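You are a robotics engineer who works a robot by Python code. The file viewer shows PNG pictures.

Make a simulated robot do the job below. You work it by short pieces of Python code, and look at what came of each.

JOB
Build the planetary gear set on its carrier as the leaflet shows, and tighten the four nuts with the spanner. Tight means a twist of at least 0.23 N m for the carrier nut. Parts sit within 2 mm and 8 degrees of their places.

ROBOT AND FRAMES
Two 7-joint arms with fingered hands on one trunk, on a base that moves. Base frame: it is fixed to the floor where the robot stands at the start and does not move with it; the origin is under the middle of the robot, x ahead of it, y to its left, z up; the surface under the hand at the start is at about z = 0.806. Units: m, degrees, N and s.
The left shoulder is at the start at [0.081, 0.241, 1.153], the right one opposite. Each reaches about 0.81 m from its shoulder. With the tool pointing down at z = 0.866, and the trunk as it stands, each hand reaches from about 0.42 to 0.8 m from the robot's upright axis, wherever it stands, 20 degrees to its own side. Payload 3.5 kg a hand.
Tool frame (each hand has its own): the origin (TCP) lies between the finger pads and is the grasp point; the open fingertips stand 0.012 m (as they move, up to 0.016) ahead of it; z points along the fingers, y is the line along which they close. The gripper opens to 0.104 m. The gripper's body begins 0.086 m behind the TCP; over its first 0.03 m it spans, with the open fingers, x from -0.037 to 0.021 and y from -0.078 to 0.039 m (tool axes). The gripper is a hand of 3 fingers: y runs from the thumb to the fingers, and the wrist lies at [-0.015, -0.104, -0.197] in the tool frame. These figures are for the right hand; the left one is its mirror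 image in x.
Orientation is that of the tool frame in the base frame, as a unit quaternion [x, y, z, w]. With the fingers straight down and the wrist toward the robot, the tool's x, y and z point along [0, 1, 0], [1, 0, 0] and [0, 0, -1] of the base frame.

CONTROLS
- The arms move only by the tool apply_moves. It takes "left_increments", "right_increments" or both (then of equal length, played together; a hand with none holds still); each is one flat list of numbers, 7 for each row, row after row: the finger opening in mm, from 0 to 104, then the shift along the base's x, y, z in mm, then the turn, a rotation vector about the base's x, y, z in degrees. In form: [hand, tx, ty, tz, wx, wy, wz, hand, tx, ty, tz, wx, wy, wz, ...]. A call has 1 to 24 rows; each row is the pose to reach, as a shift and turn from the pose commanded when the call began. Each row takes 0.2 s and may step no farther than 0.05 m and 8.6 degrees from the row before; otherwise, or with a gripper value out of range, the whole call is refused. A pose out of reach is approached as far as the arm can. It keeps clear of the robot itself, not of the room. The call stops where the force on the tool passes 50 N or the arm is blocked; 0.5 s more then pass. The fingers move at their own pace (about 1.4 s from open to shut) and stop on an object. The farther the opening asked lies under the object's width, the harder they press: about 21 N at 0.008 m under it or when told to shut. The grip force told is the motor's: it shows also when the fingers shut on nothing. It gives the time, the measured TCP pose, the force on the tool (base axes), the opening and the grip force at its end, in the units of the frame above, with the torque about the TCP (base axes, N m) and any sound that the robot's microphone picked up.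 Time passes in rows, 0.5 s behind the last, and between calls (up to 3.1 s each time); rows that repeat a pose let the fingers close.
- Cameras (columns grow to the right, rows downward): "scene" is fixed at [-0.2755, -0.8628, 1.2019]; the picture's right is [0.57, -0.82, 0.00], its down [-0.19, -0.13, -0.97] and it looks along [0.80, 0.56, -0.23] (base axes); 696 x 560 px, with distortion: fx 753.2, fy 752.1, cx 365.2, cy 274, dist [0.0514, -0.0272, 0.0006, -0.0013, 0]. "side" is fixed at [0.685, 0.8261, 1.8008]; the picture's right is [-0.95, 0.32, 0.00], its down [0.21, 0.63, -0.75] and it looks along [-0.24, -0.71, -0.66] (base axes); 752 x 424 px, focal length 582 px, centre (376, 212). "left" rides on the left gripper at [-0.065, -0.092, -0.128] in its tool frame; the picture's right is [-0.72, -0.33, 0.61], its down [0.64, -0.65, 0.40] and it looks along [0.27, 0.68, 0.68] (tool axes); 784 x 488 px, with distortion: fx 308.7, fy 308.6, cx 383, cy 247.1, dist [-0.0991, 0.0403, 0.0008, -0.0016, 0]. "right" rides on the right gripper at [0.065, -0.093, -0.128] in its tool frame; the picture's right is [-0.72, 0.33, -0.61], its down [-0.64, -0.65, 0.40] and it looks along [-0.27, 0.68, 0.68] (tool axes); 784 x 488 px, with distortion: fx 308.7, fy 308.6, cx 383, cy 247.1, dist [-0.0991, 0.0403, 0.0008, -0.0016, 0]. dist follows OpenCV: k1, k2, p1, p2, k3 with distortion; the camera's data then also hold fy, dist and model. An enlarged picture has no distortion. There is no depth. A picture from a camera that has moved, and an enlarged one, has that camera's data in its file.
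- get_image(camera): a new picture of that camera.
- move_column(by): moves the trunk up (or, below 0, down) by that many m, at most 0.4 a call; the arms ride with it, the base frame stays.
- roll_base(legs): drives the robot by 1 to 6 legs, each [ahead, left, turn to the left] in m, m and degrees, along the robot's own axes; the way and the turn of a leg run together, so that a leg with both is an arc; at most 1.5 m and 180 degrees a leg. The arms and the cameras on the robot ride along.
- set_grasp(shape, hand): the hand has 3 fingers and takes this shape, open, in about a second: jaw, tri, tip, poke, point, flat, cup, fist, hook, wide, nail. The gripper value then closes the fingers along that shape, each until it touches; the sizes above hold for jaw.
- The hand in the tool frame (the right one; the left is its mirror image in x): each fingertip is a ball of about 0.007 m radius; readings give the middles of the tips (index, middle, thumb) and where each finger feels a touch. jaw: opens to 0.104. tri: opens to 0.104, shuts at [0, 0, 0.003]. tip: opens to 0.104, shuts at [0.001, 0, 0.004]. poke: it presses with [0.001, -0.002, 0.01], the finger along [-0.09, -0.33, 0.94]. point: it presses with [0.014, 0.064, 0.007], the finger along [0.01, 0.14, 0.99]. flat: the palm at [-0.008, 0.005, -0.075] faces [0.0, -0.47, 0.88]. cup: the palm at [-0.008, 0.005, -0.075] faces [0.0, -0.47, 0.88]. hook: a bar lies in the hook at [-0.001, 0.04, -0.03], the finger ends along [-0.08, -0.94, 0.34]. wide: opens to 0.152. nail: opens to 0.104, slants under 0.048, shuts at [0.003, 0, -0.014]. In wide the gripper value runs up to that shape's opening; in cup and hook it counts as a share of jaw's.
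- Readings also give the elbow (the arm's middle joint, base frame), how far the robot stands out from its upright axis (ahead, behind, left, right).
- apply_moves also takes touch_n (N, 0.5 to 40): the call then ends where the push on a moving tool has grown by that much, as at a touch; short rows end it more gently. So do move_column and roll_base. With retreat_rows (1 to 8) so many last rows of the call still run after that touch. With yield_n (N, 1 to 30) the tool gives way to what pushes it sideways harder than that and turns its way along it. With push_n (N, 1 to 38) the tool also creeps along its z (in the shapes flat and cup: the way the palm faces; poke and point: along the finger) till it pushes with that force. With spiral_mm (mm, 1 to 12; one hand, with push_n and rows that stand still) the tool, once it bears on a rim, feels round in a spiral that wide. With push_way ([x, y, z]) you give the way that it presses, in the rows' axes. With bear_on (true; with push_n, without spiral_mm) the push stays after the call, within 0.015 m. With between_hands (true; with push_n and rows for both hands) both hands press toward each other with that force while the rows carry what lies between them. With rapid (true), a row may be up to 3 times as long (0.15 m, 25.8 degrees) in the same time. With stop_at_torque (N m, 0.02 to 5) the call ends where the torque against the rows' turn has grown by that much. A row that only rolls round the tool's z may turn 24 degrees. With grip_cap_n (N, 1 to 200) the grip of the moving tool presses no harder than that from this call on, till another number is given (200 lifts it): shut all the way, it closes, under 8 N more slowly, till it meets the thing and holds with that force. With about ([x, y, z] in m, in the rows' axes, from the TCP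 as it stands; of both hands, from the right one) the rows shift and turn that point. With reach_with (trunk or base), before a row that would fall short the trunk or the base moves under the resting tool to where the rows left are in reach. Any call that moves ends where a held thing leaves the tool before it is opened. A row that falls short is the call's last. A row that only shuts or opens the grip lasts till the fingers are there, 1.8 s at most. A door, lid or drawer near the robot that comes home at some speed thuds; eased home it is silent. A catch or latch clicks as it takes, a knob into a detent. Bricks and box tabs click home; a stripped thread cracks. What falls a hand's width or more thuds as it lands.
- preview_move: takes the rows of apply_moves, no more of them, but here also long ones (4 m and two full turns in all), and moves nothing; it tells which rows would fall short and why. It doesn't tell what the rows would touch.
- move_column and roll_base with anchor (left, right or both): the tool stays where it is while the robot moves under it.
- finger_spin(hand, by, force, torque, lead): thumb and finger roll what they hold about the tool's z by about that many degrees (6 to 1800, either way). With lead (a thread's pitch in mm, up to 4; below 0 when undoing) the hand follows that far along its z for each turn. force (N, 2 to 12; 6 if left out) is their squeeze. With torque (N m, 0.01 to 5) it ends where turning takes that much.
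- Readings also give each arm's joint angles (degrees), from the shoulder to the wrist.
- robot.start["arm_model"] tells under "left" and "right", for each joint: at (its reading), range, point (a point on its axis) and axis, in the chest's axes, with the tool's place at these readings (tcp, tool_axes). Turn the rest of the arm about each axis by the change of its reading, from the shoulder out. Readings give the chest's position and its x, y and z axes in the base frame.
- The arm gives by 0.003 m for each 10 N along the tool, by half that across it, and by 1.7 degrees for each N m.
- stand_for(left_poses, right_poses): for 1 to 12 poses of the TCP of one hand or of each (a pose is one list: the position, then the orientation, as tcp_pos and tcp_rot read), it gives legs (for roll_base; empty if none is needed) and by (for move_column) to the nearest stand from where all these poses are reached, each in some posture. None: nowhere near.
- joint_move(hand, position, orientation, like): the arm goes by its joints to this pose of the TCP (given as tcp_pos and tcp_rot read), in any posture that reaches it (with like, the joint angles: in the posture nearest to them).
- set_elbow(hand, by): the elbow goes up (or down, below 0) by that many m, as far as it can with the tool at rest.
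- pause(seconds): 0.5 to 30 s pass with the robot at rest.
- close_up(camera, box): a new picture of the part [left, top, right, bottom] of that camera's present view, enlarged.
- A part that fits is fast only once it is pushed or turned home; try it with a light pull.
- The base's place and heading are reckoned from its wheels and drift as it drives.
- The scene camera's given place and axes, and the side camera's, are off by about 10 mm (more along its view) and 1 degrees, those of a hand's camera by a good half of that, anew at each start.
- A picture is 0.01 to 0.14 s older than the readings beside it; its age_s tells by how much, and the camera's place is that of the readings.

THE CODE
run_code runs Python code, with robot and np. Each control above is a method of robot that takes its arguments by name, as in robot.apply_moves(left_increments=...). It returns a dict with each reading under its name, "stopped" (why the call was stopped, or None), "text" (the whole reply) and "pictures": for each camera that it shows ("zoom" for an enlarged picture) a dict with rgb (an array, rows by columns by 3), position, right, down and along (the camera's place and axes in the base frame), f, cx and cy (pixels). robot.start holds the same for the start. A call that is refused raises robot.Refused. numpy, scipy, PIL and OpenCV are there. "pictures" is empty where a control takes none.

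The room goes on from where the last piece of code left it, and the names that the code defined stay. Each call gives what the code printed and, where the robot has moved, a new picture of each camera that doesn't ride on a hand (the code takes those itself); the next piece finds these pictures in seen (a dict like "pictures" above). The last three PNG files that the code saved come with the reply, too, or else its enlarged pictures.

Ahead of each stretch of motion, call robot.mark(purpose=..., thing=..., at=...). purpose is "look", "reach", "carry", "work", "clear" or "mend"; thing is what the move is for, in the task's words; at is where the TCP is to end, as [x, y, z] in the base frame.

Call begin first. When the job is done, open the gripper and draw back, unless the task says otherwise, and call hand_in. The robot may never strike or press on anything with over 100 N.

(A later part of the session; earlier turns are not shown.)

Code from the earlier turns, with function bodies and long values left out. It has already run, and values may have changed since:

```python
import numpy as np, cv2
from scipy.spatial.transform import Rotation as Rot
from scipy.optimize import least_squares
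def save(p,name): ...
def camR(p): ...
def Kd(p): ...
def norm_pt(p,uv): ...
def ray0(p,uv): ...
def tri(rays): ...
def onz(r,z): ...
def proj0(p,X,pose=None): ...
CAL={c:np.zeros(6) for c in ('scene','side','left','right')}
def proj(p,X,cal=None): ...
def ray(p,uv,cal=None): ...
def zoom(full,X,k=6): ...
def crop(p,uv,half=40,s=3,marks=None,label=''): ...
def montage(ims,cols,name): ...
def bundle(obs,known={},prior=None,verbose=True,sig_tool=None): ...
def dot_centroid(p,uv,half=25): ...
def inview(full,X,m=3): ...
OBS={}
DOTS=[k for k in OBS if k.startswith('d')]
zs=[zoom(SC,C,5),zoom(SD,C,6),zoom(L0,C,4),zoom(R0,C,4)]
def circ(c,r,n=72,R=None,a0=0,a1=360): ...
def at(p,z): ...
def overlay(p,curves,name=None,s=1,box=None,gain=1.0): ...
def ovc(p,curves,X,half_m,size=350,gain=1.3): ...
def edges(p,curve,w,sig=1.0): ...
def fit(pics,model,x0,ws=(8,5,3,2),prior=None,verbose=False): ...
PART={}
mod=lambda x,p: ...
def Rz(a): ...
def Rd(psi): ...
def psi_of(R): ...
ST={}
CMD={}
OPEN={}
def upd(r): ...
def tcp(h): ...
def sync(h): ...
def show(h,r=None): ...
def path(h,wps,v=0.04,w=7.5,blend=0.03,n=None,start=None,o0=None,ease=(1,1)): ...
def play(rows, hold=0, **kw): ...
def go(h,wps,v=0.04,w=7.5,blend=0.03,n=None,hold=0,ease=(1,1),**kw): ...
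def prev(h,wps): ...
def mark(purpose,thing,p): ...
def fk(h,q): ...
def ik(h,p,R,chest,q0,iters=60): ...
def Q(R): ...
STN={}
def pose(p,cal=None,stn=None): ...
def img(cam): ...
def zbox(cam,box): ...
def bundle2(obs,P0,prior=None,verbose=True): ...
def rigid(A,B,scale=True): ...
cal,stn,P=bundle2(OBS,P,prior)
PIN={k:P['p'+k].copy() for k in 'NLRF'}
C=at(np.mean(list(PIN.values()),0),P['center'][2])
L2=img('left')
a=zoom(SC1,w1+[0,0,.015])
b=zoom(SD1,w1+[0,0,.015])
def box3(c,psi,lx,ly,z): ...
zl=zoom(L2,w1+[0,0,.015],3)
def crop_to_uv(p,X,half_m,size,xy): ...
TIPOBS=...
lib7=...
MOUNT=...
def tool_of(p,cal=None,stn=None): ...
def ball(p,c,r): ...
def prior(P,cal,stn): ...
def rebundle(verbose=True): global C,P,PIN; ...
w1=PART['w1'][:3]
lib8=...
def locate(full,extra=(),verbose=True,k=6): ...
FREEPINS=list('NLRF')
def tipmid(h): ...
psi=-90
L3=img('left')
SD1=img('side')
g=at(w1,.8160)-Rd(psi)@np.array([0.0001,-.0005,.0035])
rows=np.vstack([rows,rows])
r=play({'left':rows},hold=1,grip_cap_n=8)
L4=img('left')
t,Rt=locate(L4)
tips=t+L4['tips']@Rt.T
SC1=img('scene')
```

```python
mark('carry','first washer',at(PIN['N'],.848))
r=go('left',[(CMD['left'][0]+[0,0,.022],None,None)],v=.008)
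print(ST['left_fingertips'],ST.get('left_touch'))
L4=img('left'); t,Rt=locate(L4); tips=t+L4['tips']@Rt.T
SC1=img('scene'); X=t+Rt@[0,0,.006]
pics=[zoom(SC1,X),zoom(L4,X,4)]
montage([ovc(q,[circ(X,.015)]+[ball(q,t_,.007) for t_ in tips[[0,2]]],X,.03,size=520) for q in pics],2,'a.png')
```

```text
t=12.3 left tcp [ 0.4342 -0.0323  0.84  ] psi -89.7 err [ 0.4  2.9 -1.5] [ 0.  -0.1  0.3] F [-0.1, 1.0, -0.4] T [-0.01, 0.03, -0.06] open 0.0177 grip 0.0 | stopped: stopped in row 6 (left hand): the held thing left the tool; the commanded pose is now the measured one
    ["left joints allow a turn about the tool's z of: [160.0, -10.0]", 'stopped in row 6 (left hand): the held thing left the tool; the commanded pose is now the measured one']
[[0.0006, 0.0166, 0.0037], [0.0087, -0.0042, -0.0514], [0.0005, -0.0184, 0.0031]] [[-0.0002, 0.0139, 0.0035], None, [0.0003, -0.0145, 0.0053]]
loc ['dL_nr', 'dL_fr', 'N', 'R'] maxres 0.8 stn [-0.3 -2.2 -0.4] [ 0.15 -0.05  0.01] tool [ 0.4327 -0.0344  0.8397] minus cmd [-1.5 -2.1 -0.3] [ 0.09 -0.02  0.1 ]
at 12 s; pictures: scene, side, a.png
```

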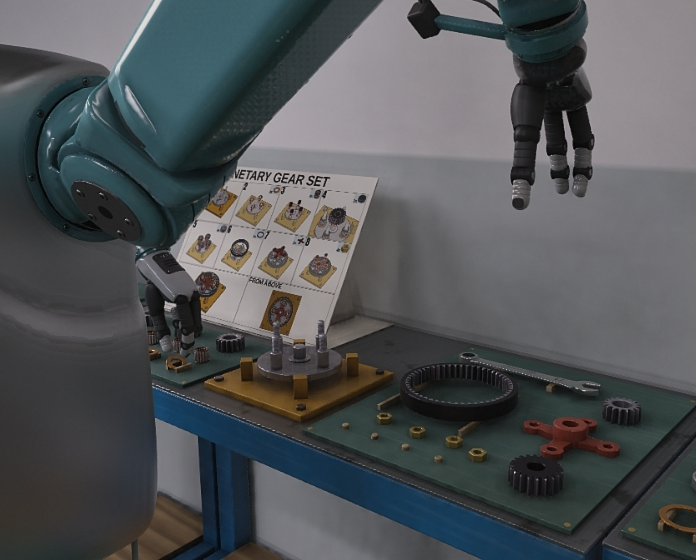

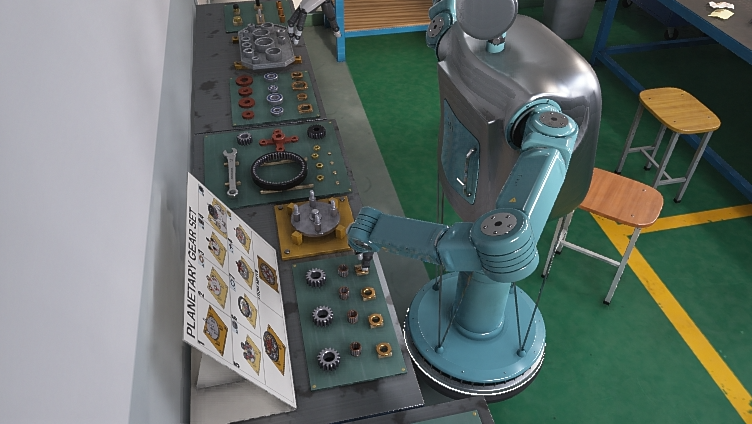

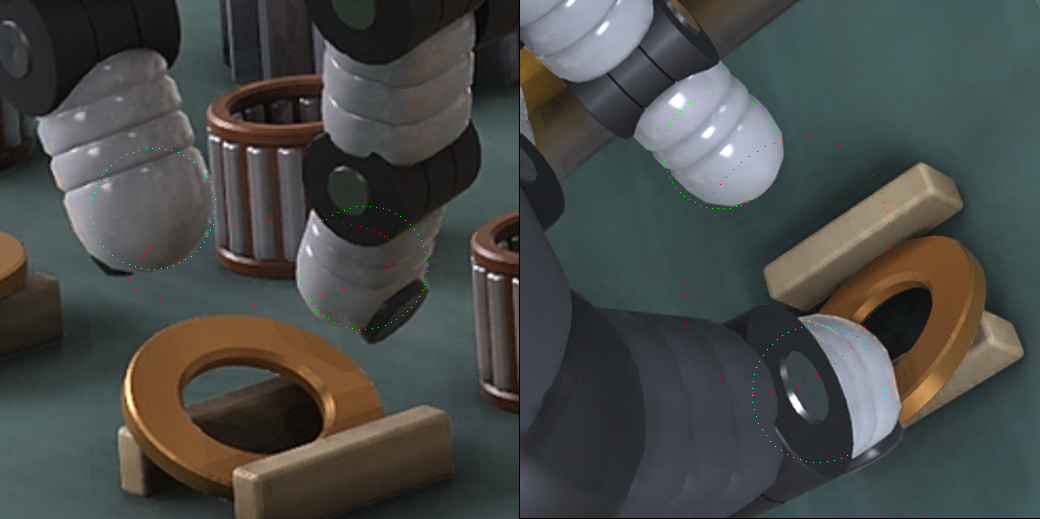

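```python
CMD['left']=(t,Rd(-90)); OPEN['left']=20
SD1=img('side')
pics=[zoom(SC1,w1),zoom(SD1,w1),zoom(L4,w1,4)]
def Rxy(a,b): return Rot.from_rotvec([a,b,0]).as_matrix()
def wmod(x,p=None):
    R=Rxy(x[3]*10,x[4]*10); c=np.array(x[:3]); n=R[:,2]
    return [circ(c+n*.0015,.0143,R=R),circ(c+n*.0015,.0093,R=R)]
best=None
x0=[w1[0]-.002,w1[1]+.003,.8145,np.radians(28)/10,0]
montage([ovc(q,wmod(x0),w1,.025,size=520,gain=1.6) for q in pics],2,'a.png')
```

```text
at 12 s; pictures: a.png
```

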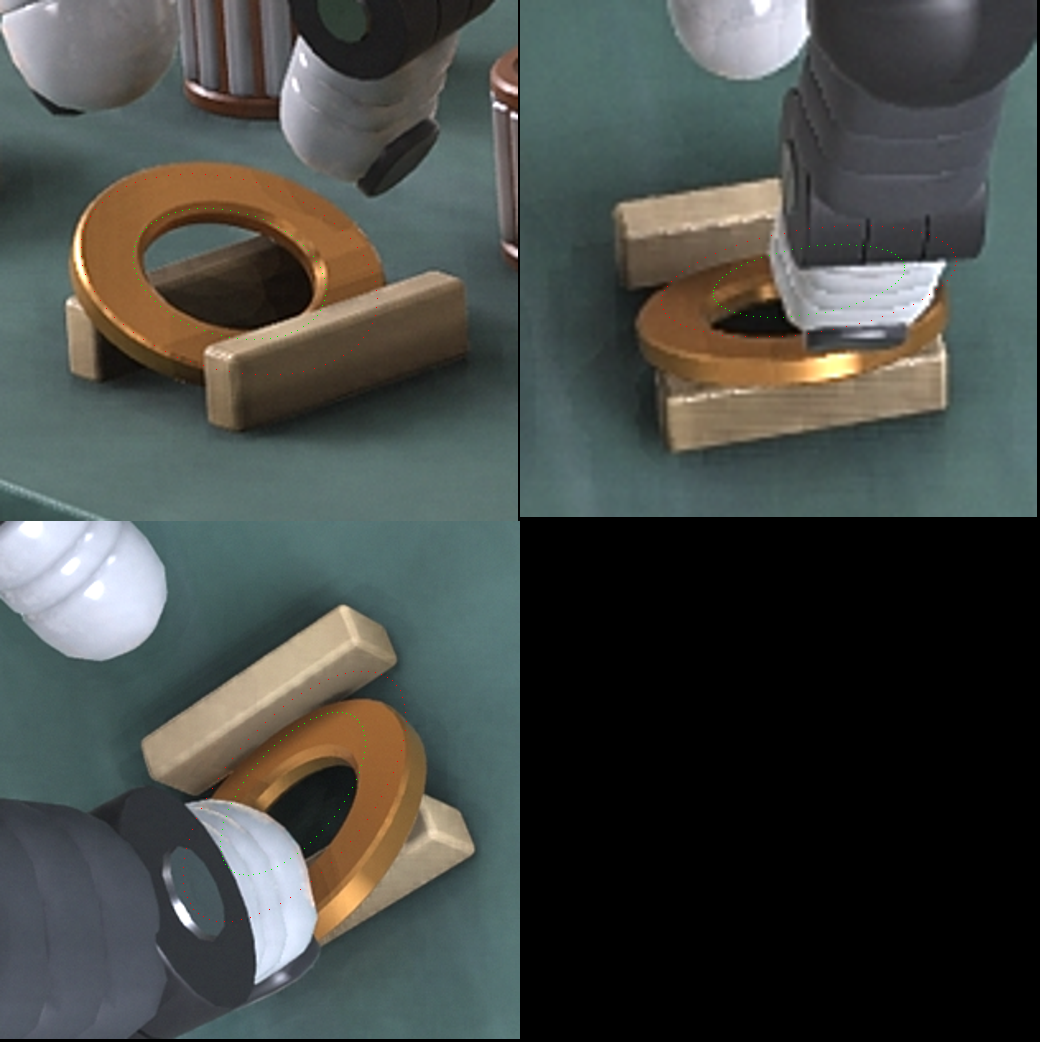

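```python
def score(pics,mod,x,tol=1.2):
    g=[]
    for p in pics:
        for c in mod(x,p):
            q,n,wt=edges(p,c,3); e=np.abs(((proj(p,c)-q)*n).sum(1)); g.append(((e<tol)&(wt>0)).mean())
    return np.mean(g)
res=[]
for dy in (.005,.007):
  for dx in (0,.0015):
    for z in (.813,.8145):
        x=fit(pics,wmod,[w1[0]+dx,w1[1]+dy,z,np.radians(28)/10,-np.radians(2.5)/10],ws=(10,6,3,2)); res.append((score(pics,wmod,x),x))
res.sort(key=lambda a:-a[0])
for s,x in res[:5]: print(round(s,2),x[:3],np.degrees(x[3:]*10))
x=res[0][1]; W1x=x.copy()
montage([ovc(q,wmod(x),w1,.025,size=520,gain=1.6) for q in pics],2,'a.png')
print(PART['b1'],w1)
```

```text
0.57 [ 0.4341 -0.0295  0.8144] [27.2203 -2.0421]
0.57 [ 0.4341 -0.0296  0.8144] [27.1896 -2.1683]
0.56 [ 0.4341 -0.0295  0.8144] [27.1056 -2.1297]
0.56 [ 0.4341 -0.0295  0.8144] [27.0381 -2.1353]
0.45 [ 0.4347 -0.0272  0.8136] [27.4563  1.6744]
[ 0.4757 -0.0382  0.8256  0.011   0.0084] [ 0.4339 -0.0347  0.8167]
at 12 s; pictures: a.png
```

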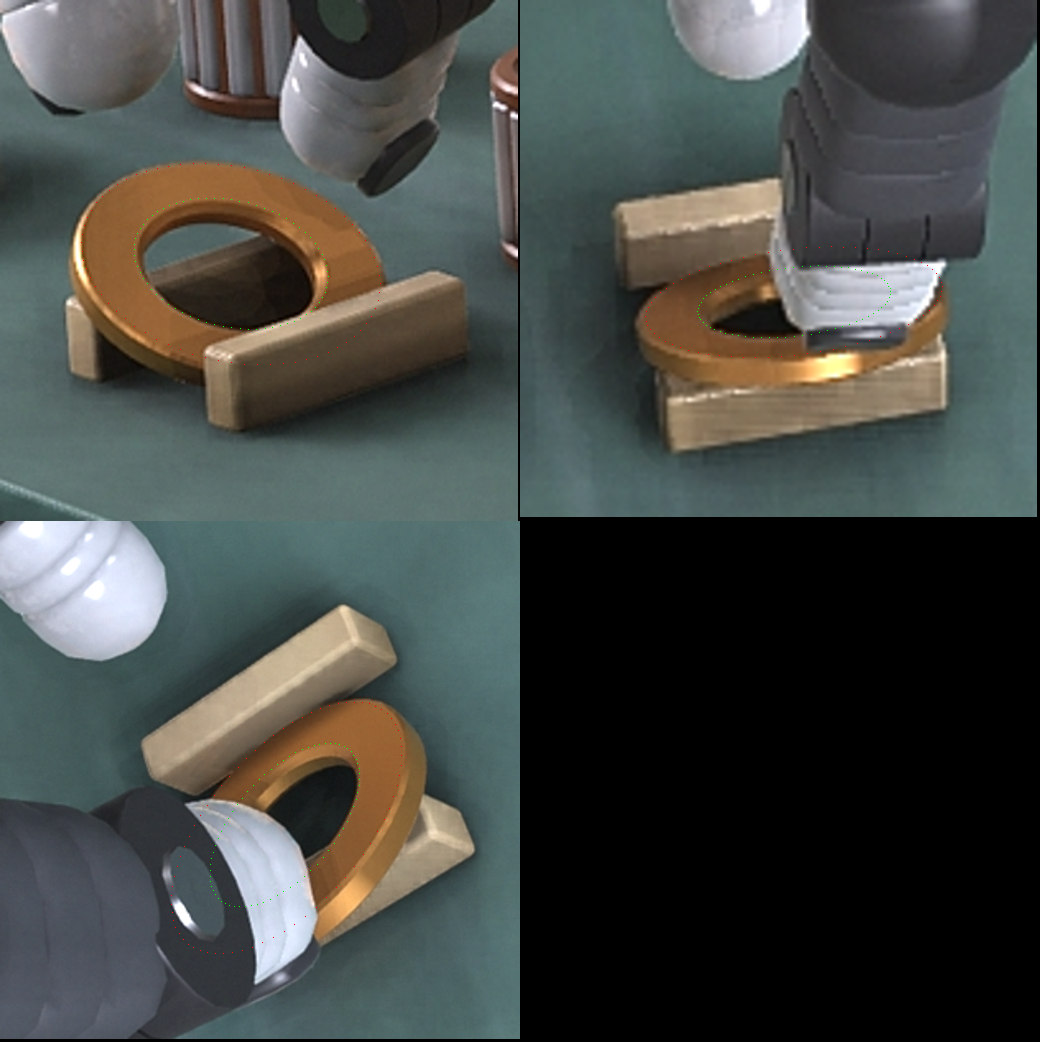

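```python
w2=PART['w2'][:3]; psi=-5; TM=np.array([0.0001,-.0005,.0035])
g=at(w2,.8147)-Rd(psi)@TM
mark('reach','second washer',g)
p0=CMD['left'][0]
r=go('left',[(at(p0,.852)+[0,.015,0],-75,30),(at(g,.852),psi-8,40),(at(g,.835),psi,40),(g+[0,0,.004],psi,40)],w=8,blend=.03)
def look(h,X,curves=(),half=.04,fixed=('scene','side'),k=3,name='a.png',size=520):
    global F,Z
    F=img(h); t,Rt=locate(F); tips=t+F['tips']@Rt.T
    Z=[zoom(F,X,k)]+[zoom(img(c),X) for c in fixed]
    montage([ovc(q,list(curves)+[ball(q,t_,.007) for t_ in tips[[0,2]]],X,half,size=size) for q in Z],2,name)
    return t,Rt,tips
t,Rt,tips=look('left',w2,[circ(w2,.015)],fixed=('side',)); print(F['tips'],tips[[0,2]].mean(0)-w2)
```

```text
t=15.6 left tcp [0.4422 0.0414 0.8221] psi -4.6 err [ 1.1  1.4 -0.1] [-0.2 -0.1  0.4] F [-0.1, -0.6, 0.3] T [-0.04, -0.01, 0.03] open 0.0387 grip 0.1 | stopped: None
    ["left joints allow a turn about the tool's z of: [40.0, -100.0]"]
loc ['dL_nr', 'dL_fr'] maxres 0.1 stn [-0.7 -0.3 -0.6] [0.   0.07 0.03] tool [0.4412 0.0412 0.8221] minus cmd [ 0.1  1.2 -0.1] [-0.32  0.    0.3 ]
[[ 0.0005  0.0268  0.0038]
 [ 0.0082 -0.004  -0.0474]
 [-0.0008 -0.0277  0.0028]] [0.0001 0.001  0.002 ]
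at 16 s; pictures: scene, side, a.png
```

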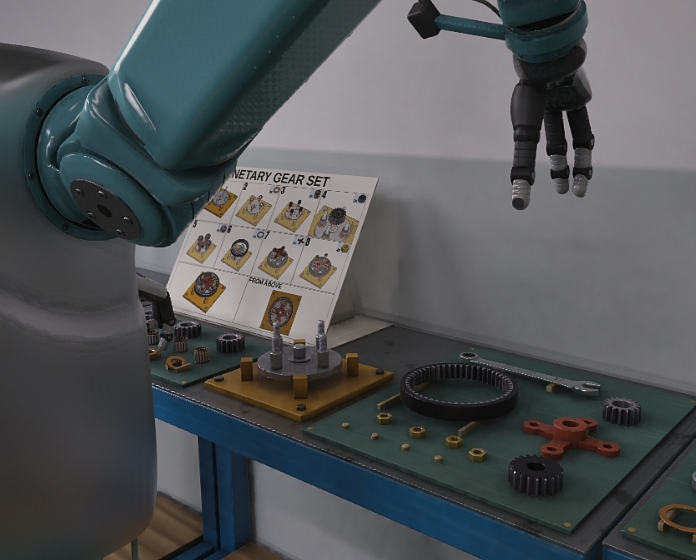

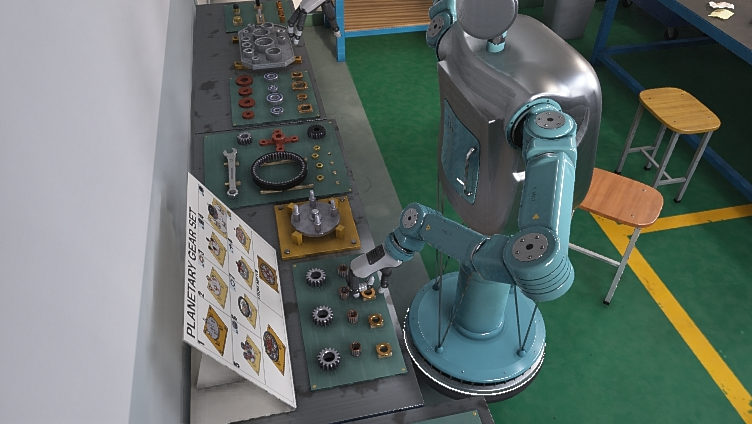

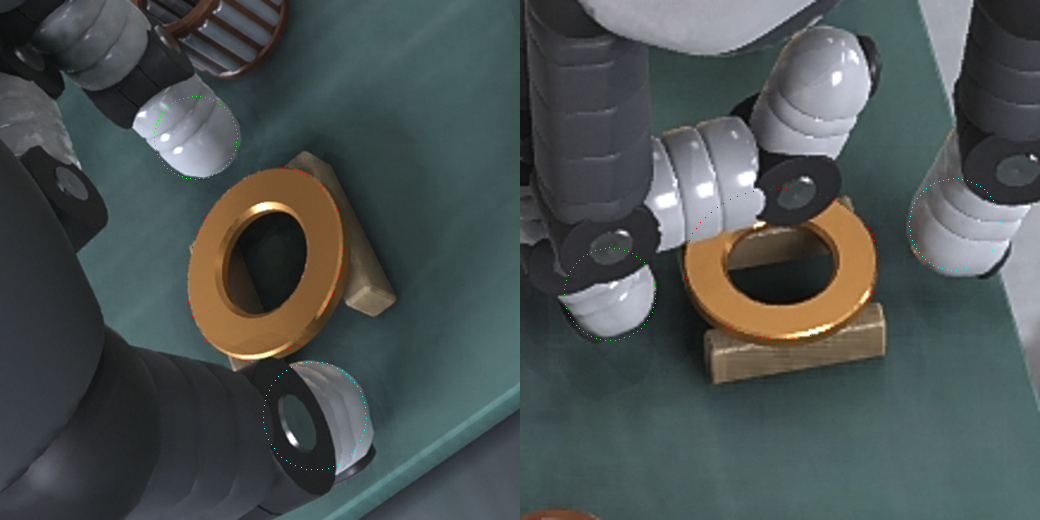

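```python
CMD['left']=(t,CMD['left'][1])
g=at(w2,.8143)-Rd(psi)@np.array([0,-.0005,.0033])
r=go('left',[(g,psi,40)],n=2)
print(ST['left_fingertips'],r.get('left_touch'))
r=go('left',[(g,psi,20)],n=1,hold=2,grip_cap_n=4)
print(ST['left_fingertips'],r.get('left_touch'),r.get('left_mean force'))
t,Rt,tips=look('left',w2,[circ(w2,.015)],fixed=('side',),half=.03); print(tips[[0,2]]-w2)
```

```text
t=16.4 left tcp [0.4419 0.0399 0.8181] psi -4.6 err [ 0.8 -0.2  0.5] [-0.2 -0.1  0.4] F [-0.5, 0.0, 0.0] T [-0.01, 0.0, 0.01] open 0.0389 grip 0.0 | stopped: None
    ["left joints allow a turn about the tool's z of: [40.0, -100.0]"]
[[0.0005, 0.0268, 0.0038], [0.0082, -0.004, -0.0474], [-0.0008, -0.0277, 0.0028]] None
t=17.9 left tcp [0.4415 0.04   0.8184] psi -4.6 err [ 0.4 -0.1  0.8] [-0.2 -0.1  0.4] F [0.1, -0.8, 0.6] T [-0.02, 0.0, 0.01] open 0.0239 grip 4.0 | stopped: None
    ["left joints allow a turn about the tool's z of: [40.0, -100.0]"]
[[0.0001, 0.019, 0.0044], [0.0075, -0.0035, -0.0535], [-0.0002, -0.0212, 0.0032]] [[0.0008, 0.0152, 0.005], None, [0.0015, -0.0147, 0.0027]] [-0.23, 0.1, 0.13]
loc ['dL_nr', 'dL_fr'] maxres 0.1 stn [ 0.2 -0.2  0.5] [-0.02 -0.05 -0.06] tool [0.4408 0.0397 0.8189] minus cmd [-0.3 -0.4  1.3] [-0.26  0.07  0.25]
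[[ 0.0191 -0.002  -0.0023]
 [-0.021   0.0011 -0.0011]]
at 18 s; pictures: scene, side, a.png
```

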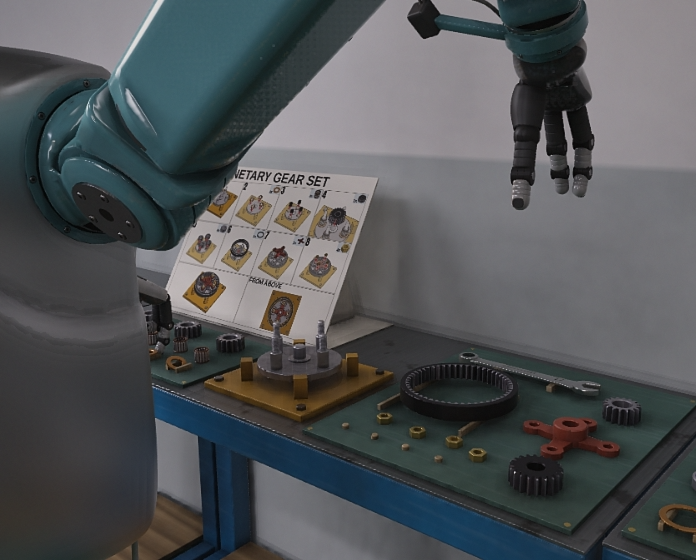

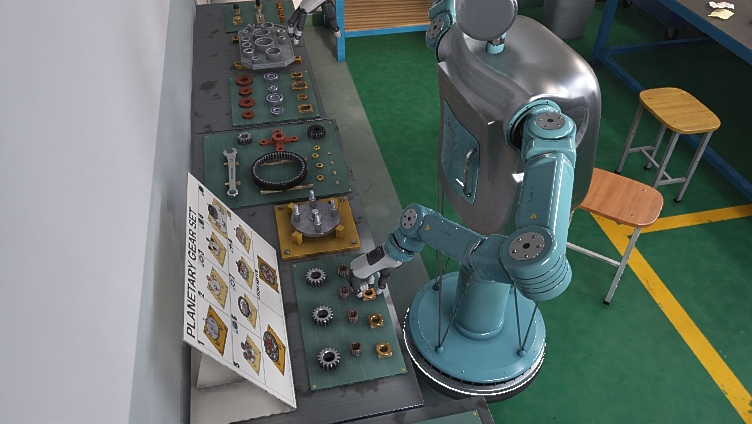

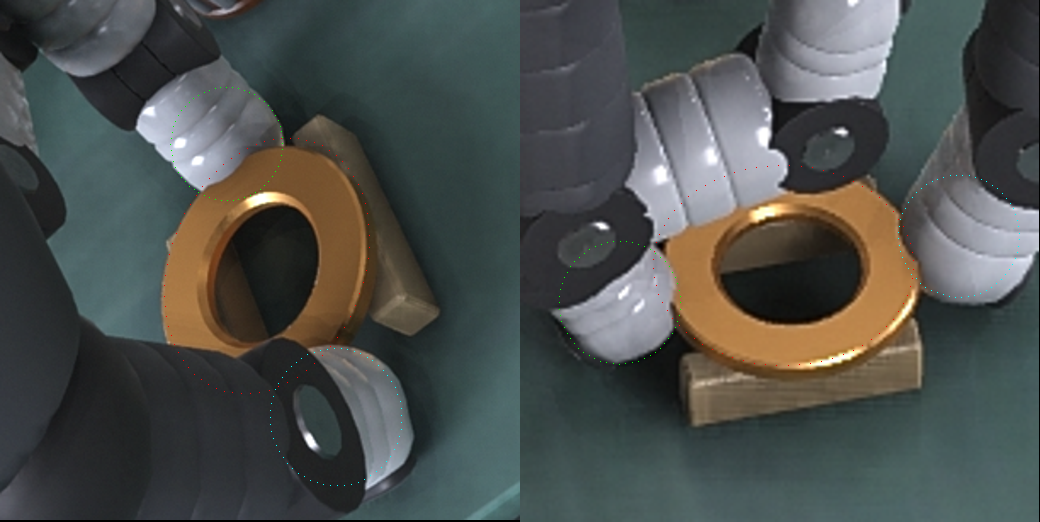

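```python
pin=PIN['R']; psi=-30; HO=np.array([0,-.0015,.0035])
g=at(pin,pin[2]+.009)-Rd(psi)@HO
mark('carry','second washer',at(g,.85))
p0=CMD['left'][0]
r=go('left',[(at(p0,.85),None,None),(at(p0,.91)+[.01,-.05,0],-10,None),(at(g,.915),psi,None),(g,psi,None)],v=.035,blend=.04)
print(ST['left_fingertips'],r.get('left_touch'))
FREEPINS=list('NLF')
t,Rt,tips=look('left',g,[circ(g+Rd(psi)@HO,.015),circ(pin,.004)],half=.05)
```

```text
t=21.2 left tcp [ 0.4985 -0.2584  0.8939] psi -29.5 err [ 2.3 -1.3 -0.3] [-0.1  0.1  0.5] F [0.5, 0.3, -0.2] T [0.01, -0.03, -0.02] open 0.0235 grip 4.1 | stopped: None
    ["left joints allow a turn about the tool's z of: [120.0, -100.0]"]
[[0.0001, 0.019, 0.0044], [0.0077, -0.0032, -0.0557], [-0.0002, -0.0212, 0.0032]] [[-0.0003, 0.0148, 0.0047], None, [0.001, -0.0155, 0.0031]]
loc ['dL_fr', 'dR_nl', 'N', 'L'] maxres 2.1 stn [ 1.2 -0.2 -0.3] [-0.01 -0.01  0.08] tool [ 0.4978 -0.2586  0.8941] minus cmd [ 1.6 -1.4 -0. ] [-0.    0.03  0.5 ]
at 21 s; pictures: scene, side, a.png
```

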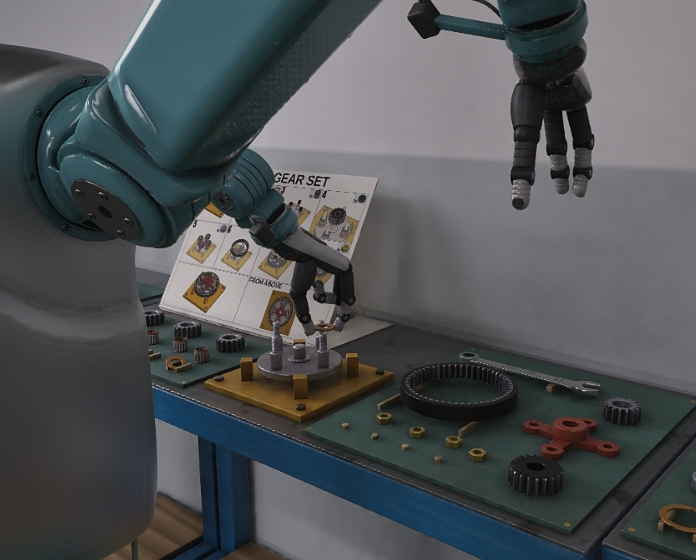

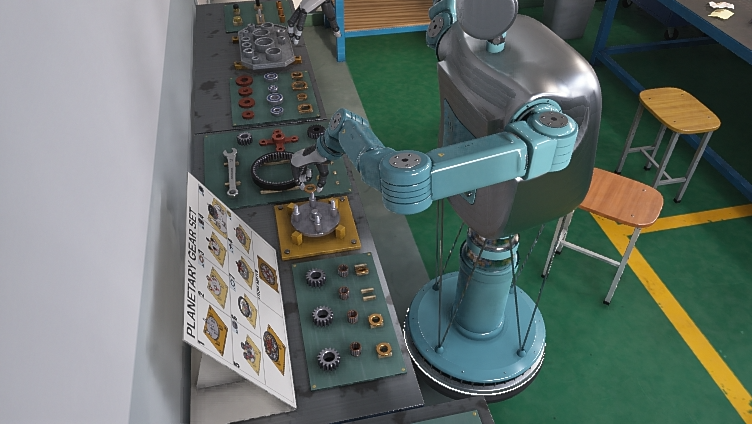

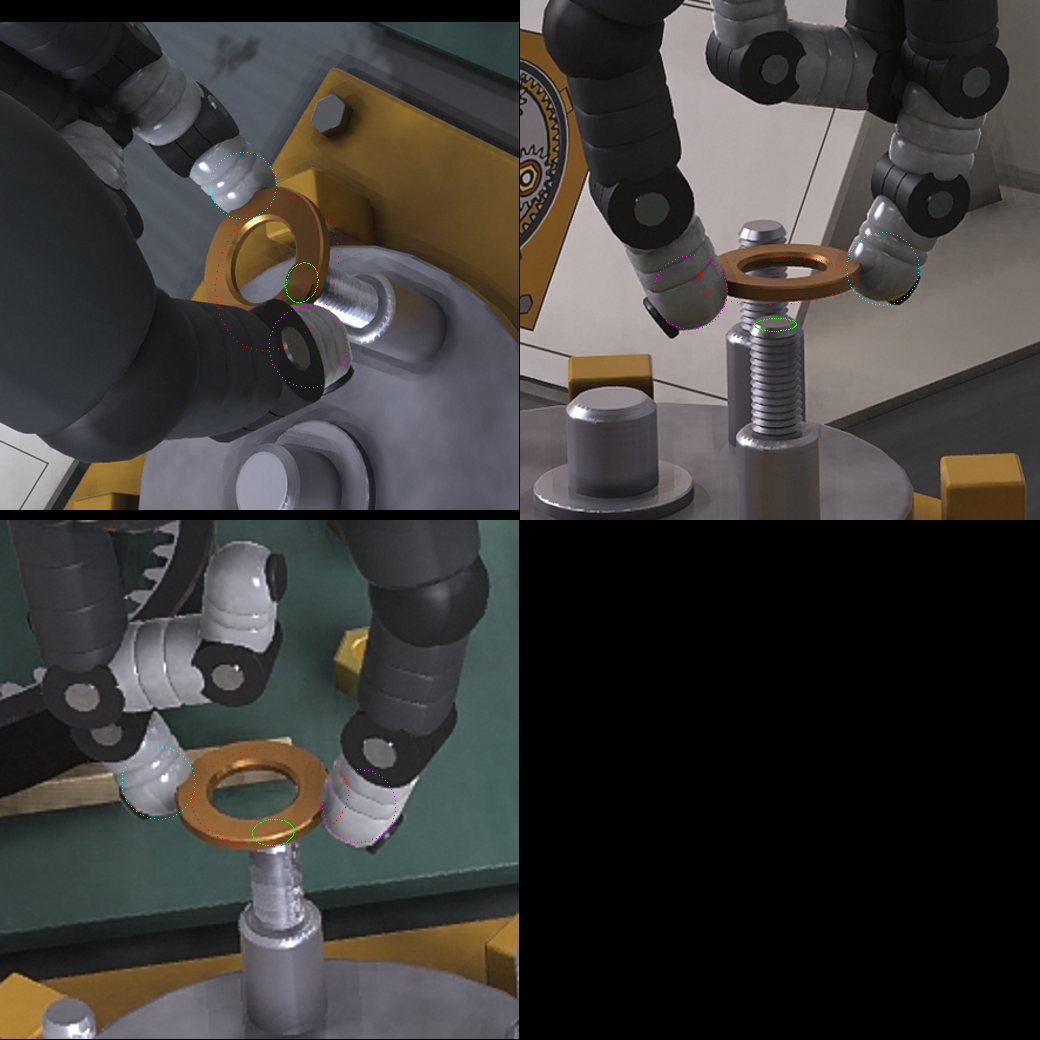

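```python
lib9=r'''
def Rxy(a,b): return Rot.from_rotvec([a,b,0]).as_matrix()
def facing(p,c,r,R,near,n=36,span=70):
    """arc of a circle on the side toward (near) or away from the camera"""
    o,_=pose(p); d=R.T@(o-c); a=np.degrees(np.arctan2(d[1],d[0]))+(0 if near else 180)
    return circ(c,r,n,R,a-span,a+span)
def multifit(pics,mod,x0,offs,ws=(10,6,3,2),prior=None,good=1.0):
    res=[]
    for o in offs:
        x=np.array(x0,float); x[:len(o)]+=o
        x=fit(pics,mod,x,ws=ws,prior=prior); res.append((score(pics,mod,x),x))
    res.sort(key=lambda a:-a[0]); return res
def score(pics,mod,x,tol=1.2):
    g=[]
    for p in pics:
        for c in mod(x,p):
            q,n,wt=edges(p,c,3); e=np.abs(((proj(p,c)-q)*n).sum(1)); g+=list((e<tol)&(wt>0))
    return np.mean(g)
def scaled(p,ppm,X):
    """the picture shrunk to at most ppm pixels per m at X"""
    o,R=pose(p); s=ppm/(p['f']/((X-o)@R[:,2]))
    if s>=1: return p
    q={k:v for k,v in p.items() if not k.startswith('_g')}; H,W=p['rgb'].shape[:2]; w,h=int(W*s),int(H*s)
    q['rgb']=cv2.resize(p['rgb'],None,fx=s,fy=s,interpolation=cv2.INTER_AREA); q['f']=p['f']*s; q['cx']=(p['cx']+.5)*s-.5; q['cy']=(p['cy']+.5)*s-.5
    return q
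'''
open('lib9.py','w').write(lib9); exec(lib9)
# shape of the washer from one that lies on its rests
def wmod(x,p,d=None):
    ro,ri,rb,rw,h,ch=WD if d is None else d
    R=Rxy(x[3]*10,x[4]*10); c=np.array(x[:3]); n=R[:,2]
    return [facing(p,c+n*h,ro,R,False,span=60),facing(p,c+n*h,ri,R,True,span=50),facing(p,c-n*(h-ch),rb,R,False,span=40),facing(p,c-n*(h-.0005),rw,R,True,span=60)]
WD=(.0145,.0093,.0083,.015,.0015,.001)
X=t+Rt@HO
pics=[scaled(q,5000,X) for q in Z]
offs=[np.zeros(3)]+[s*np.eye(3)[i]*.0012 for i in range(3) for s in(1,-1)]
res=multifit(pics,wmod,[*X,0,0],offs,ws=(6,4,2))
for s,x in res[:4]: print(round(s,2),x[:3],np.degrees(x[3:]*10))
x=res[0][1]; print('in tool',Rt.T@(x[:3]-t),'to pin',(pin-x[:3])*1000)
montage([ovc(q,wmod(x,q),X,.022,size=520) for q in Z],2,'a.png')
```

```text
0.76 [ 0.4975 -0.257   0.8914] [0.1016 1.2837]
0.74 [ 0.4976 -0.2571  0.8913] [-0.0503  1.4041]
0.74 [ 0.4975 -0.2571  0.8914] [-0.048   1.1619]
0.59 [ 0.4977 -0.2582  0.8907] [ 3.0905 -1.6497]
in tool [ 0.0013 -0.001   0.0028] to pin [-2.6038  0.5852 -9.6969]
at 21 s; pictures: a.png
```

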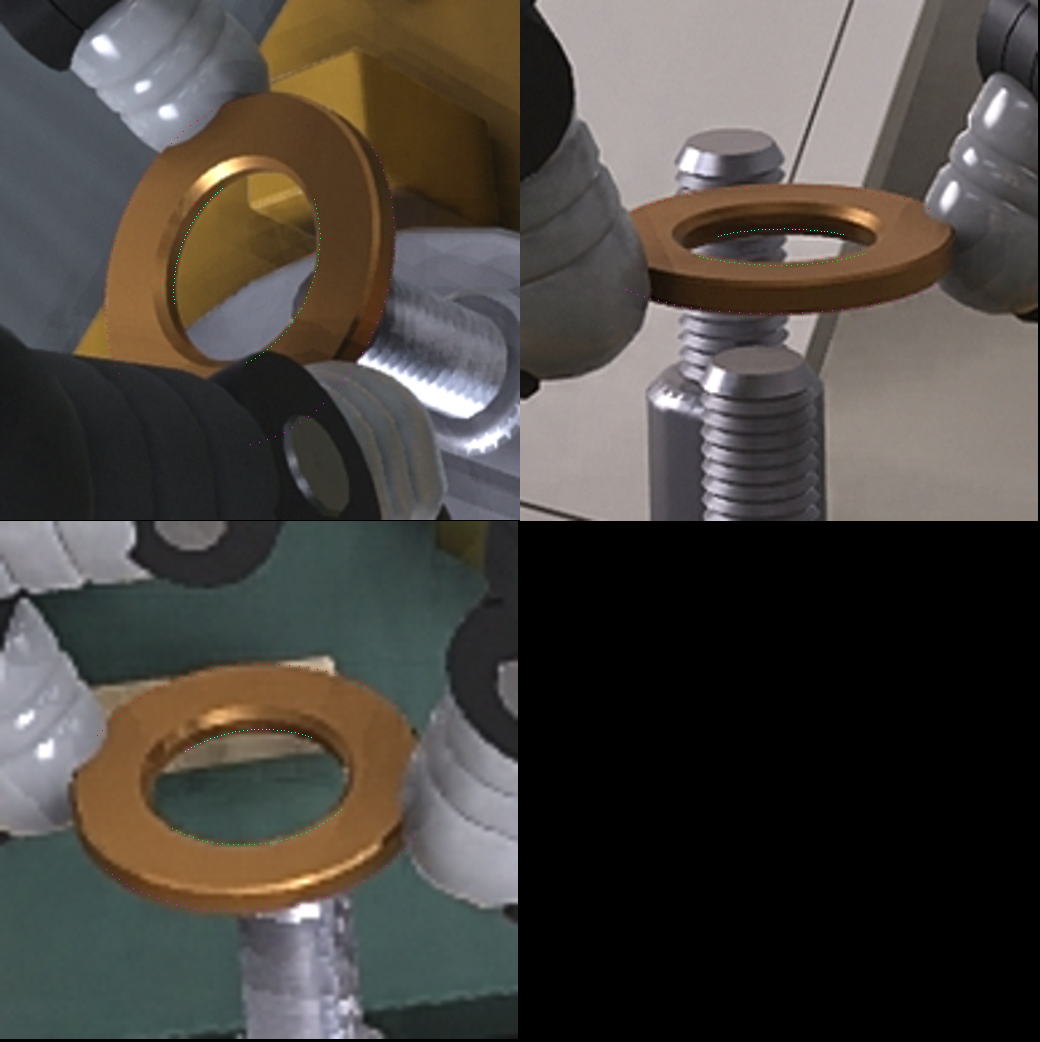

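```python
I3=np.eye(3)
def cmod(x,p):
    cs=[facing(p,at(C,x[0]),x[1],I3,False,span=60,n=60)]
    for k in 'NLRF': cs.append(facing(p,at(PIN[k],x[0]),.008,I3,True,span=50,n=12))
    return cs
xx=fit([zs[2],zs[3],zl if False else zs[0]],cmod,[.836,.0595],ws=(6,4,2),verbose=True); print('disc',xx); DISC=xx[0]
d=at(pin,0)-at(x,0); p0=CMD['left'][0]; dz=(DISC+.0105)-x[2]
r=go('left',[(p0+d+[0,0,-.006],None,None),(p0+d+[0,0,dz],None,None)],v=.005,blend=.004,touch_n=2.5)
t,Rt,tips=look('left',at(pin,DISC+.015),[circ(at(pin,DISC+.012),.0145),circ(at(pin,DISC),.008)],half=.045)
```

```text
med res 0.25 n 297 of 339
disc [0.8362 0.0595]
t=24.1 left tcp [ 0.4945 -0.2573  0.8547] psi -29.5 err [ 0.9 -0.8  5.2] [-0.1 -0.1  0.5] F [-0.1, 0.2, 0.9] T [-0.04, -0.02, -0.02] open 0.0205 grip 0.0 | stopped: stopped in row 13 (left hand): the held thing left the tool; the commanded pose is now the measured one
    ["left joints allow a turn about the tool's z of: [40.0, -100.0]", 'stopped in row 13 (left hand): the held thing left the tool; the commanded pose is now the measured one']
loc ['dR_nl', 'N', 'L'] maxres 0.3 stn [ 0.8 -1.1 -0.7] [-0.25  0.03  0.05] tool [ 0.4957 -0.2571  0.8553] minus cmd [1.2 0.2 0.6] [-0.13  0.12  0.02]
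at 25 s; pictures: scene, side, a.png
```

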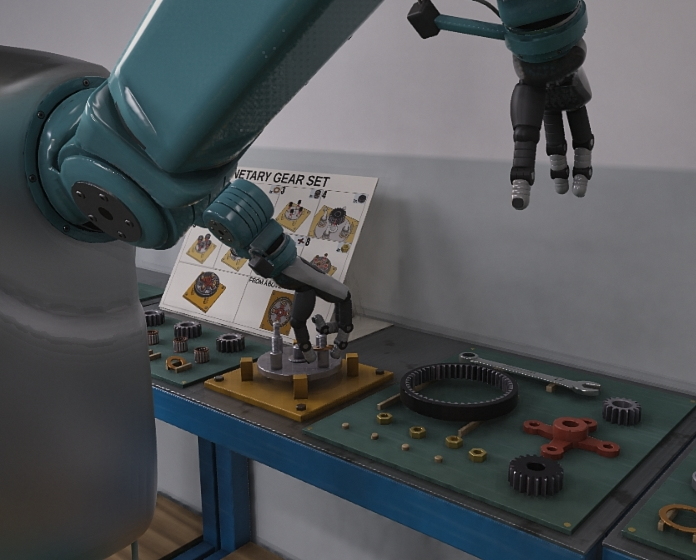

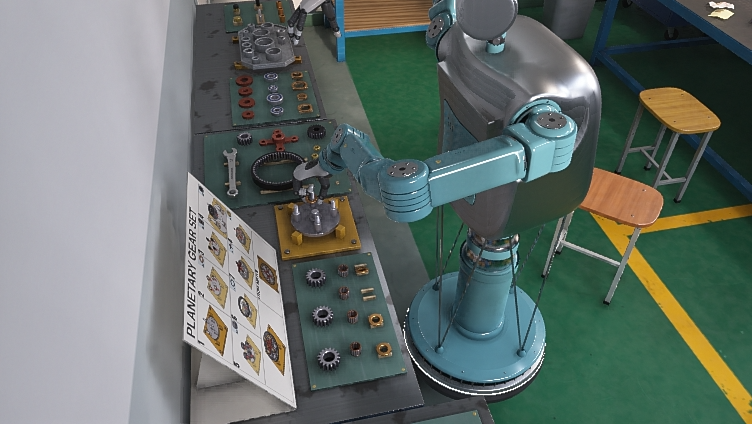

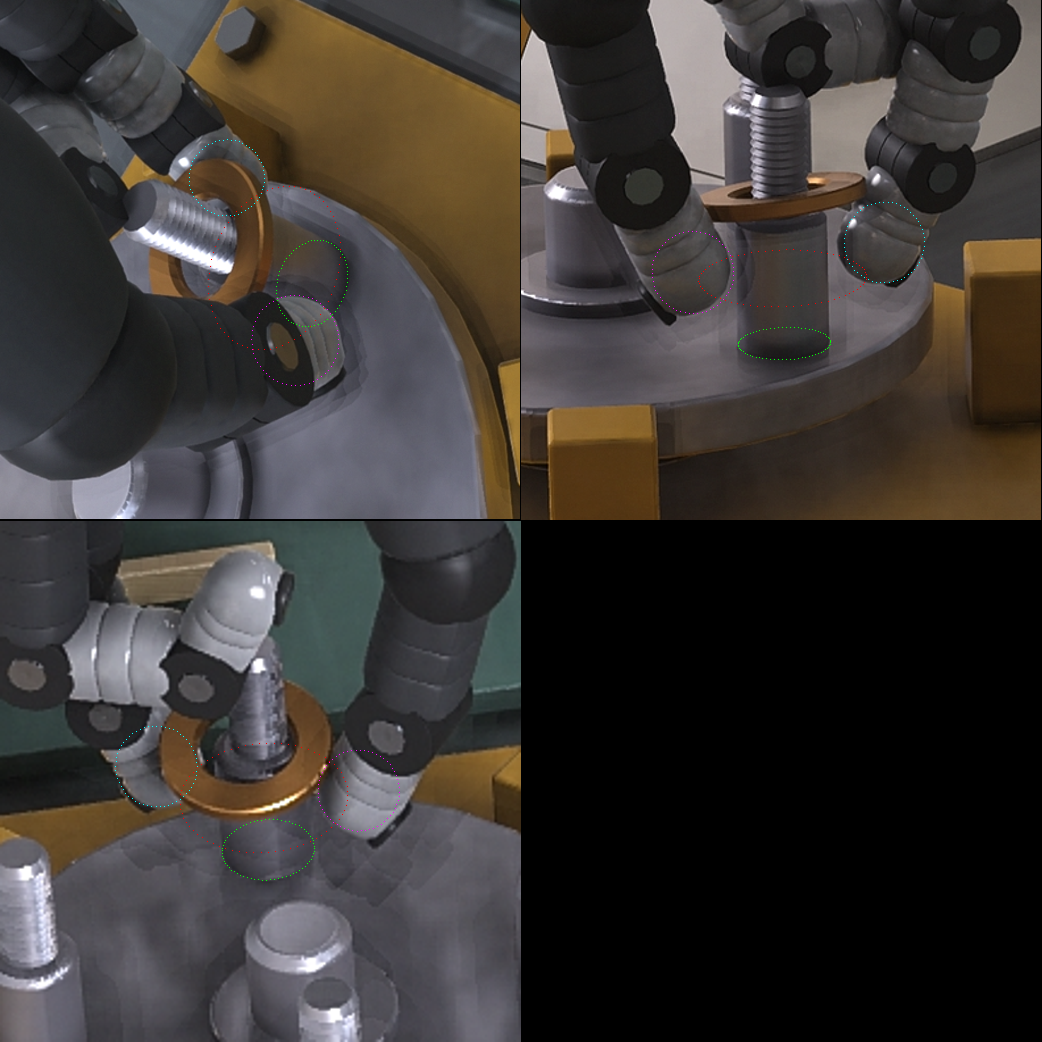

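```python
CMD['left']=(t,Rd(-30)); OPEN['left']=20
g=at(pin,.8615)-Rd(-30)@np.array([0,-.0007,.0035])
mark('mend','second washer',g)
r=go('left',[(CMD['left'][0],None,42)],n=1) if False else None
rows=np.array([[42,0,0,0,0,0,0],[42,0,0,0,0,0,0]],float); rows=np.vstack([rows,path('left',[(g,None,42)],n=3,o0=42)])
r=play({'left':rows})
t,Rt,tips=look('left',at(pin,.855),[circ(at(pin,DISC),.008)],half=.035)
```

```text
t=26.7 left tcp [ 0.4949 -0.257   0.8641] psi -29.6 err [-0.6 -0.3 -0.9] [0.  0.  0.4] F [0.3, -1.3, 0.3] T [0.0, -0.01, -0.01] open 0.042 grip 0.1 | stopped: None
    ["left joints allow a turn about the tool's z of: [110.0, -100.0]"]
loc ['dR_nl', 'N', 'L'] maxres 0.5 stn [ 1.3  0.2 -0.7] [-0.16  0.02 -0.  ] tool [ 0.4941 -0.2576  0.8639] minus cmd [-1.4 -0.9 -1.1] [-0.19  0.12  0.46]
at 27 s; pictures: scene, side, a.png
```

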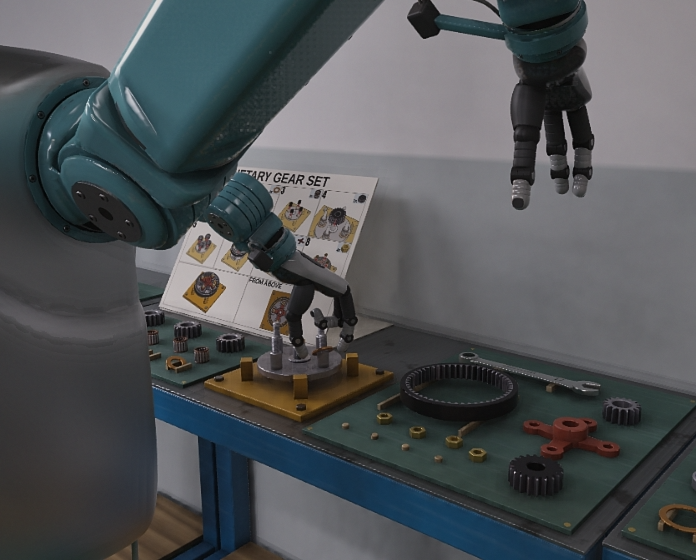

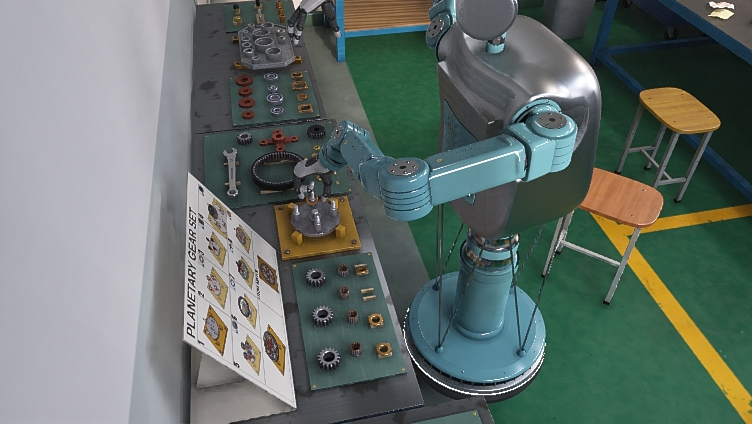

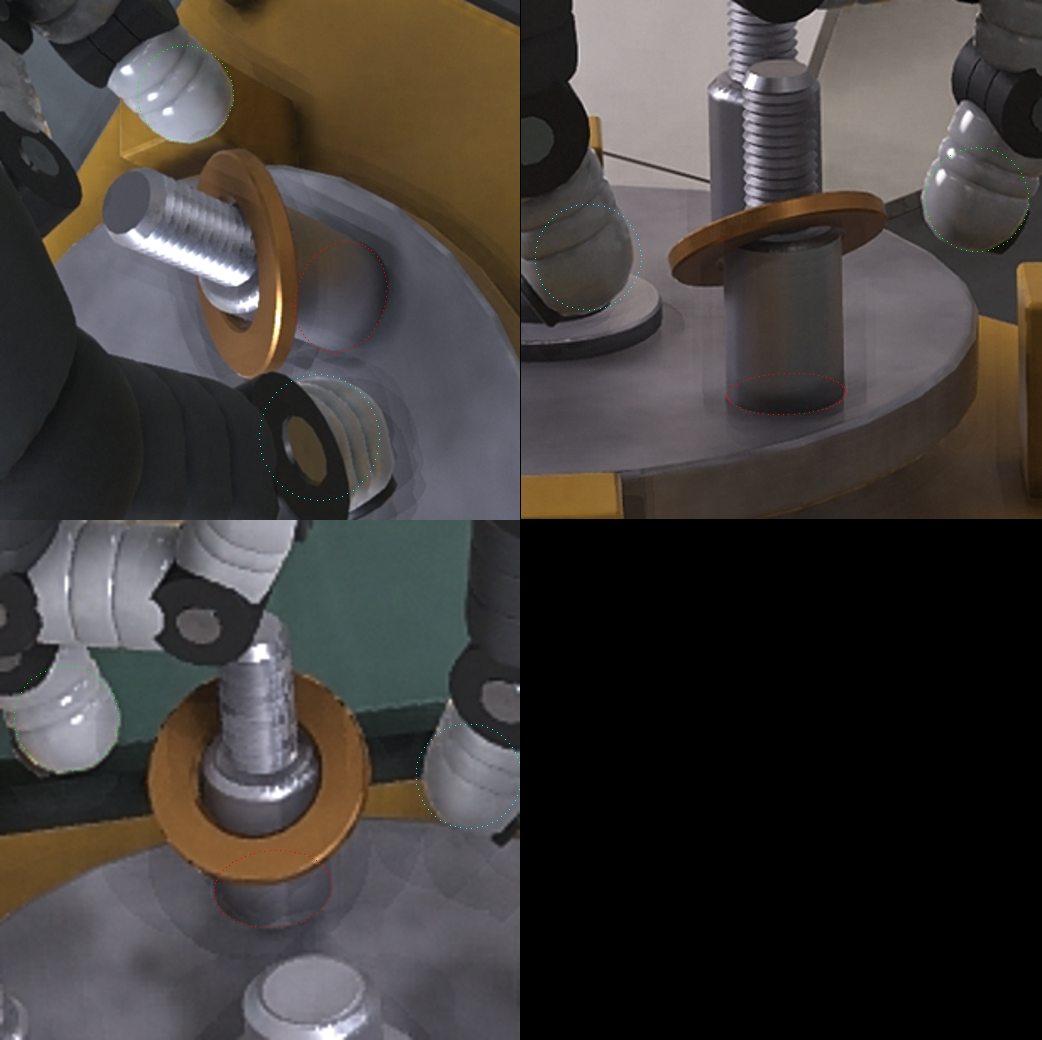

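```python
X=at(pin,.858)
pics=[scaled(q,5000,X) for q in Z]
def wmod2(x,p):
    ro,ri,rb,rw,h,ch=WD
    R=Rxy(x[3]*10,x[4]*10); c=np.array(x[:3]); n=R[:,2]
    if (pose(p)[0]-c)@n<0: R=R@np.diag([1,-1,-1]); n=-n
    return [facing(p,c+n*h,ro,R,False,span=85),facing(p,c-n*(h-.0005),rw,R,True,span=85)]
offs=[[0,dy,dz,np.radians(a)/10,np.radians(b)/10] for dy in (0,.0015) for dz in (-.001,.001) for a in (-22,-29) for b in (0,)]
res=multifit(pics,wmod2,[*X,0,0],offs,ws=(8,5,3,2))
for s,x in res[:4]: print(round(s,2),(x[:3]-at(pin,0))*1000,np.degrees(x[3:]*10))
x=res[0][1]
def pmod(x,p): return [facing(p,at(pin,x[0]),x[1],I3,True,span=60),facing(p,at(pin,x[2]),.008,I3,True,span=60)]
xs=fit([zs[0]],pmod,[.8602,.0066,.8588],ws=(3,2)); print(xs)
montage([ovc(q,wmod2(x,q),X,.022,size=520) for q in Z]+[ovc(zs[0],pmod(xs,zs[0]),X,.015,size=520)],2,'a.png')
```

```text
0.59 [  0.7975   1.5198 858.6043] [-27.9916   1.0743]
0.55 [  0.7619   1.4223 858.5448] [-28.2916   0.9604]
0.54 [  0.8774   0.7797 857.5091] [-21.4665   0.9796]
0.53 [  0.7845   1.2319 858.0743] [-24.716    1.9468]
[0.8603 0.0069 0.8589]
at 27 s; pictures: a.png
```

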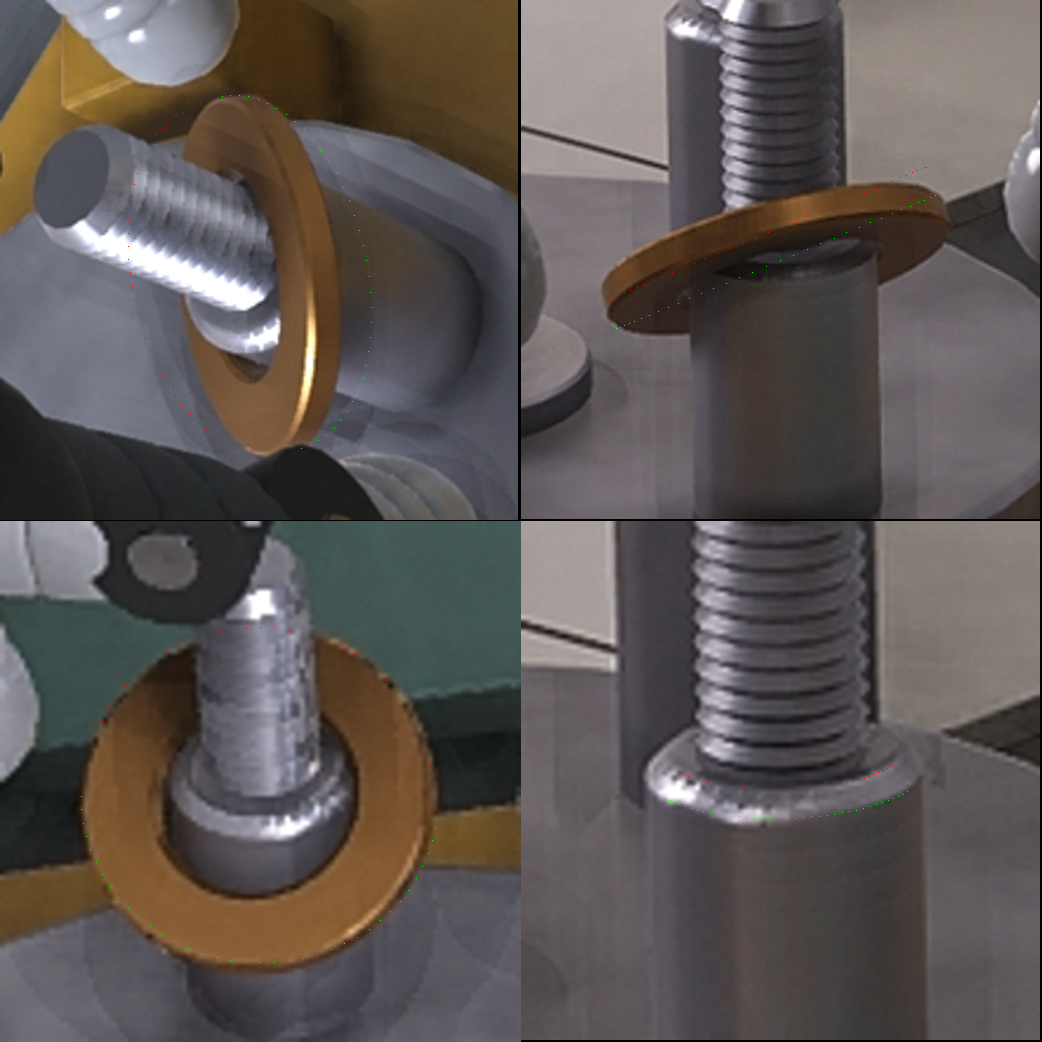

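```python
offs=[[0,dy,dz,np.radians(a)/10,np.radians(b)/10] for dy in (.0005,) for dz in (0,.0012) for a in (-33,-39) for b in (-8,0,8)]
res=multifit(pics,wmod2,[*X,0,0],offs,ws=(6,4,2))
for s,x in res[:4]: print(round(s,2),(x[:3]-at(pin,0))*1000,np.degrees(x[3:]*10))
x=res[0][1]
montage([ovc(q,wmod2(x,q),X,.022,size=520) for q in Z],2,'a.png')
```

```text
0.57 [  0.6724   0.9016 857.783 ] [-28.6471   8.3054]
0.54 [  1.0581   0.9016 858.5302] [-33.3621   8.4557]
0.54 [  1.0841   0.9059 858.6379] [-34.2975   9.0389]
0.51 [  0.8776   0.7482 858.1831] [-33.0652  12.7594]
at 27 s; pictures: a.png
```

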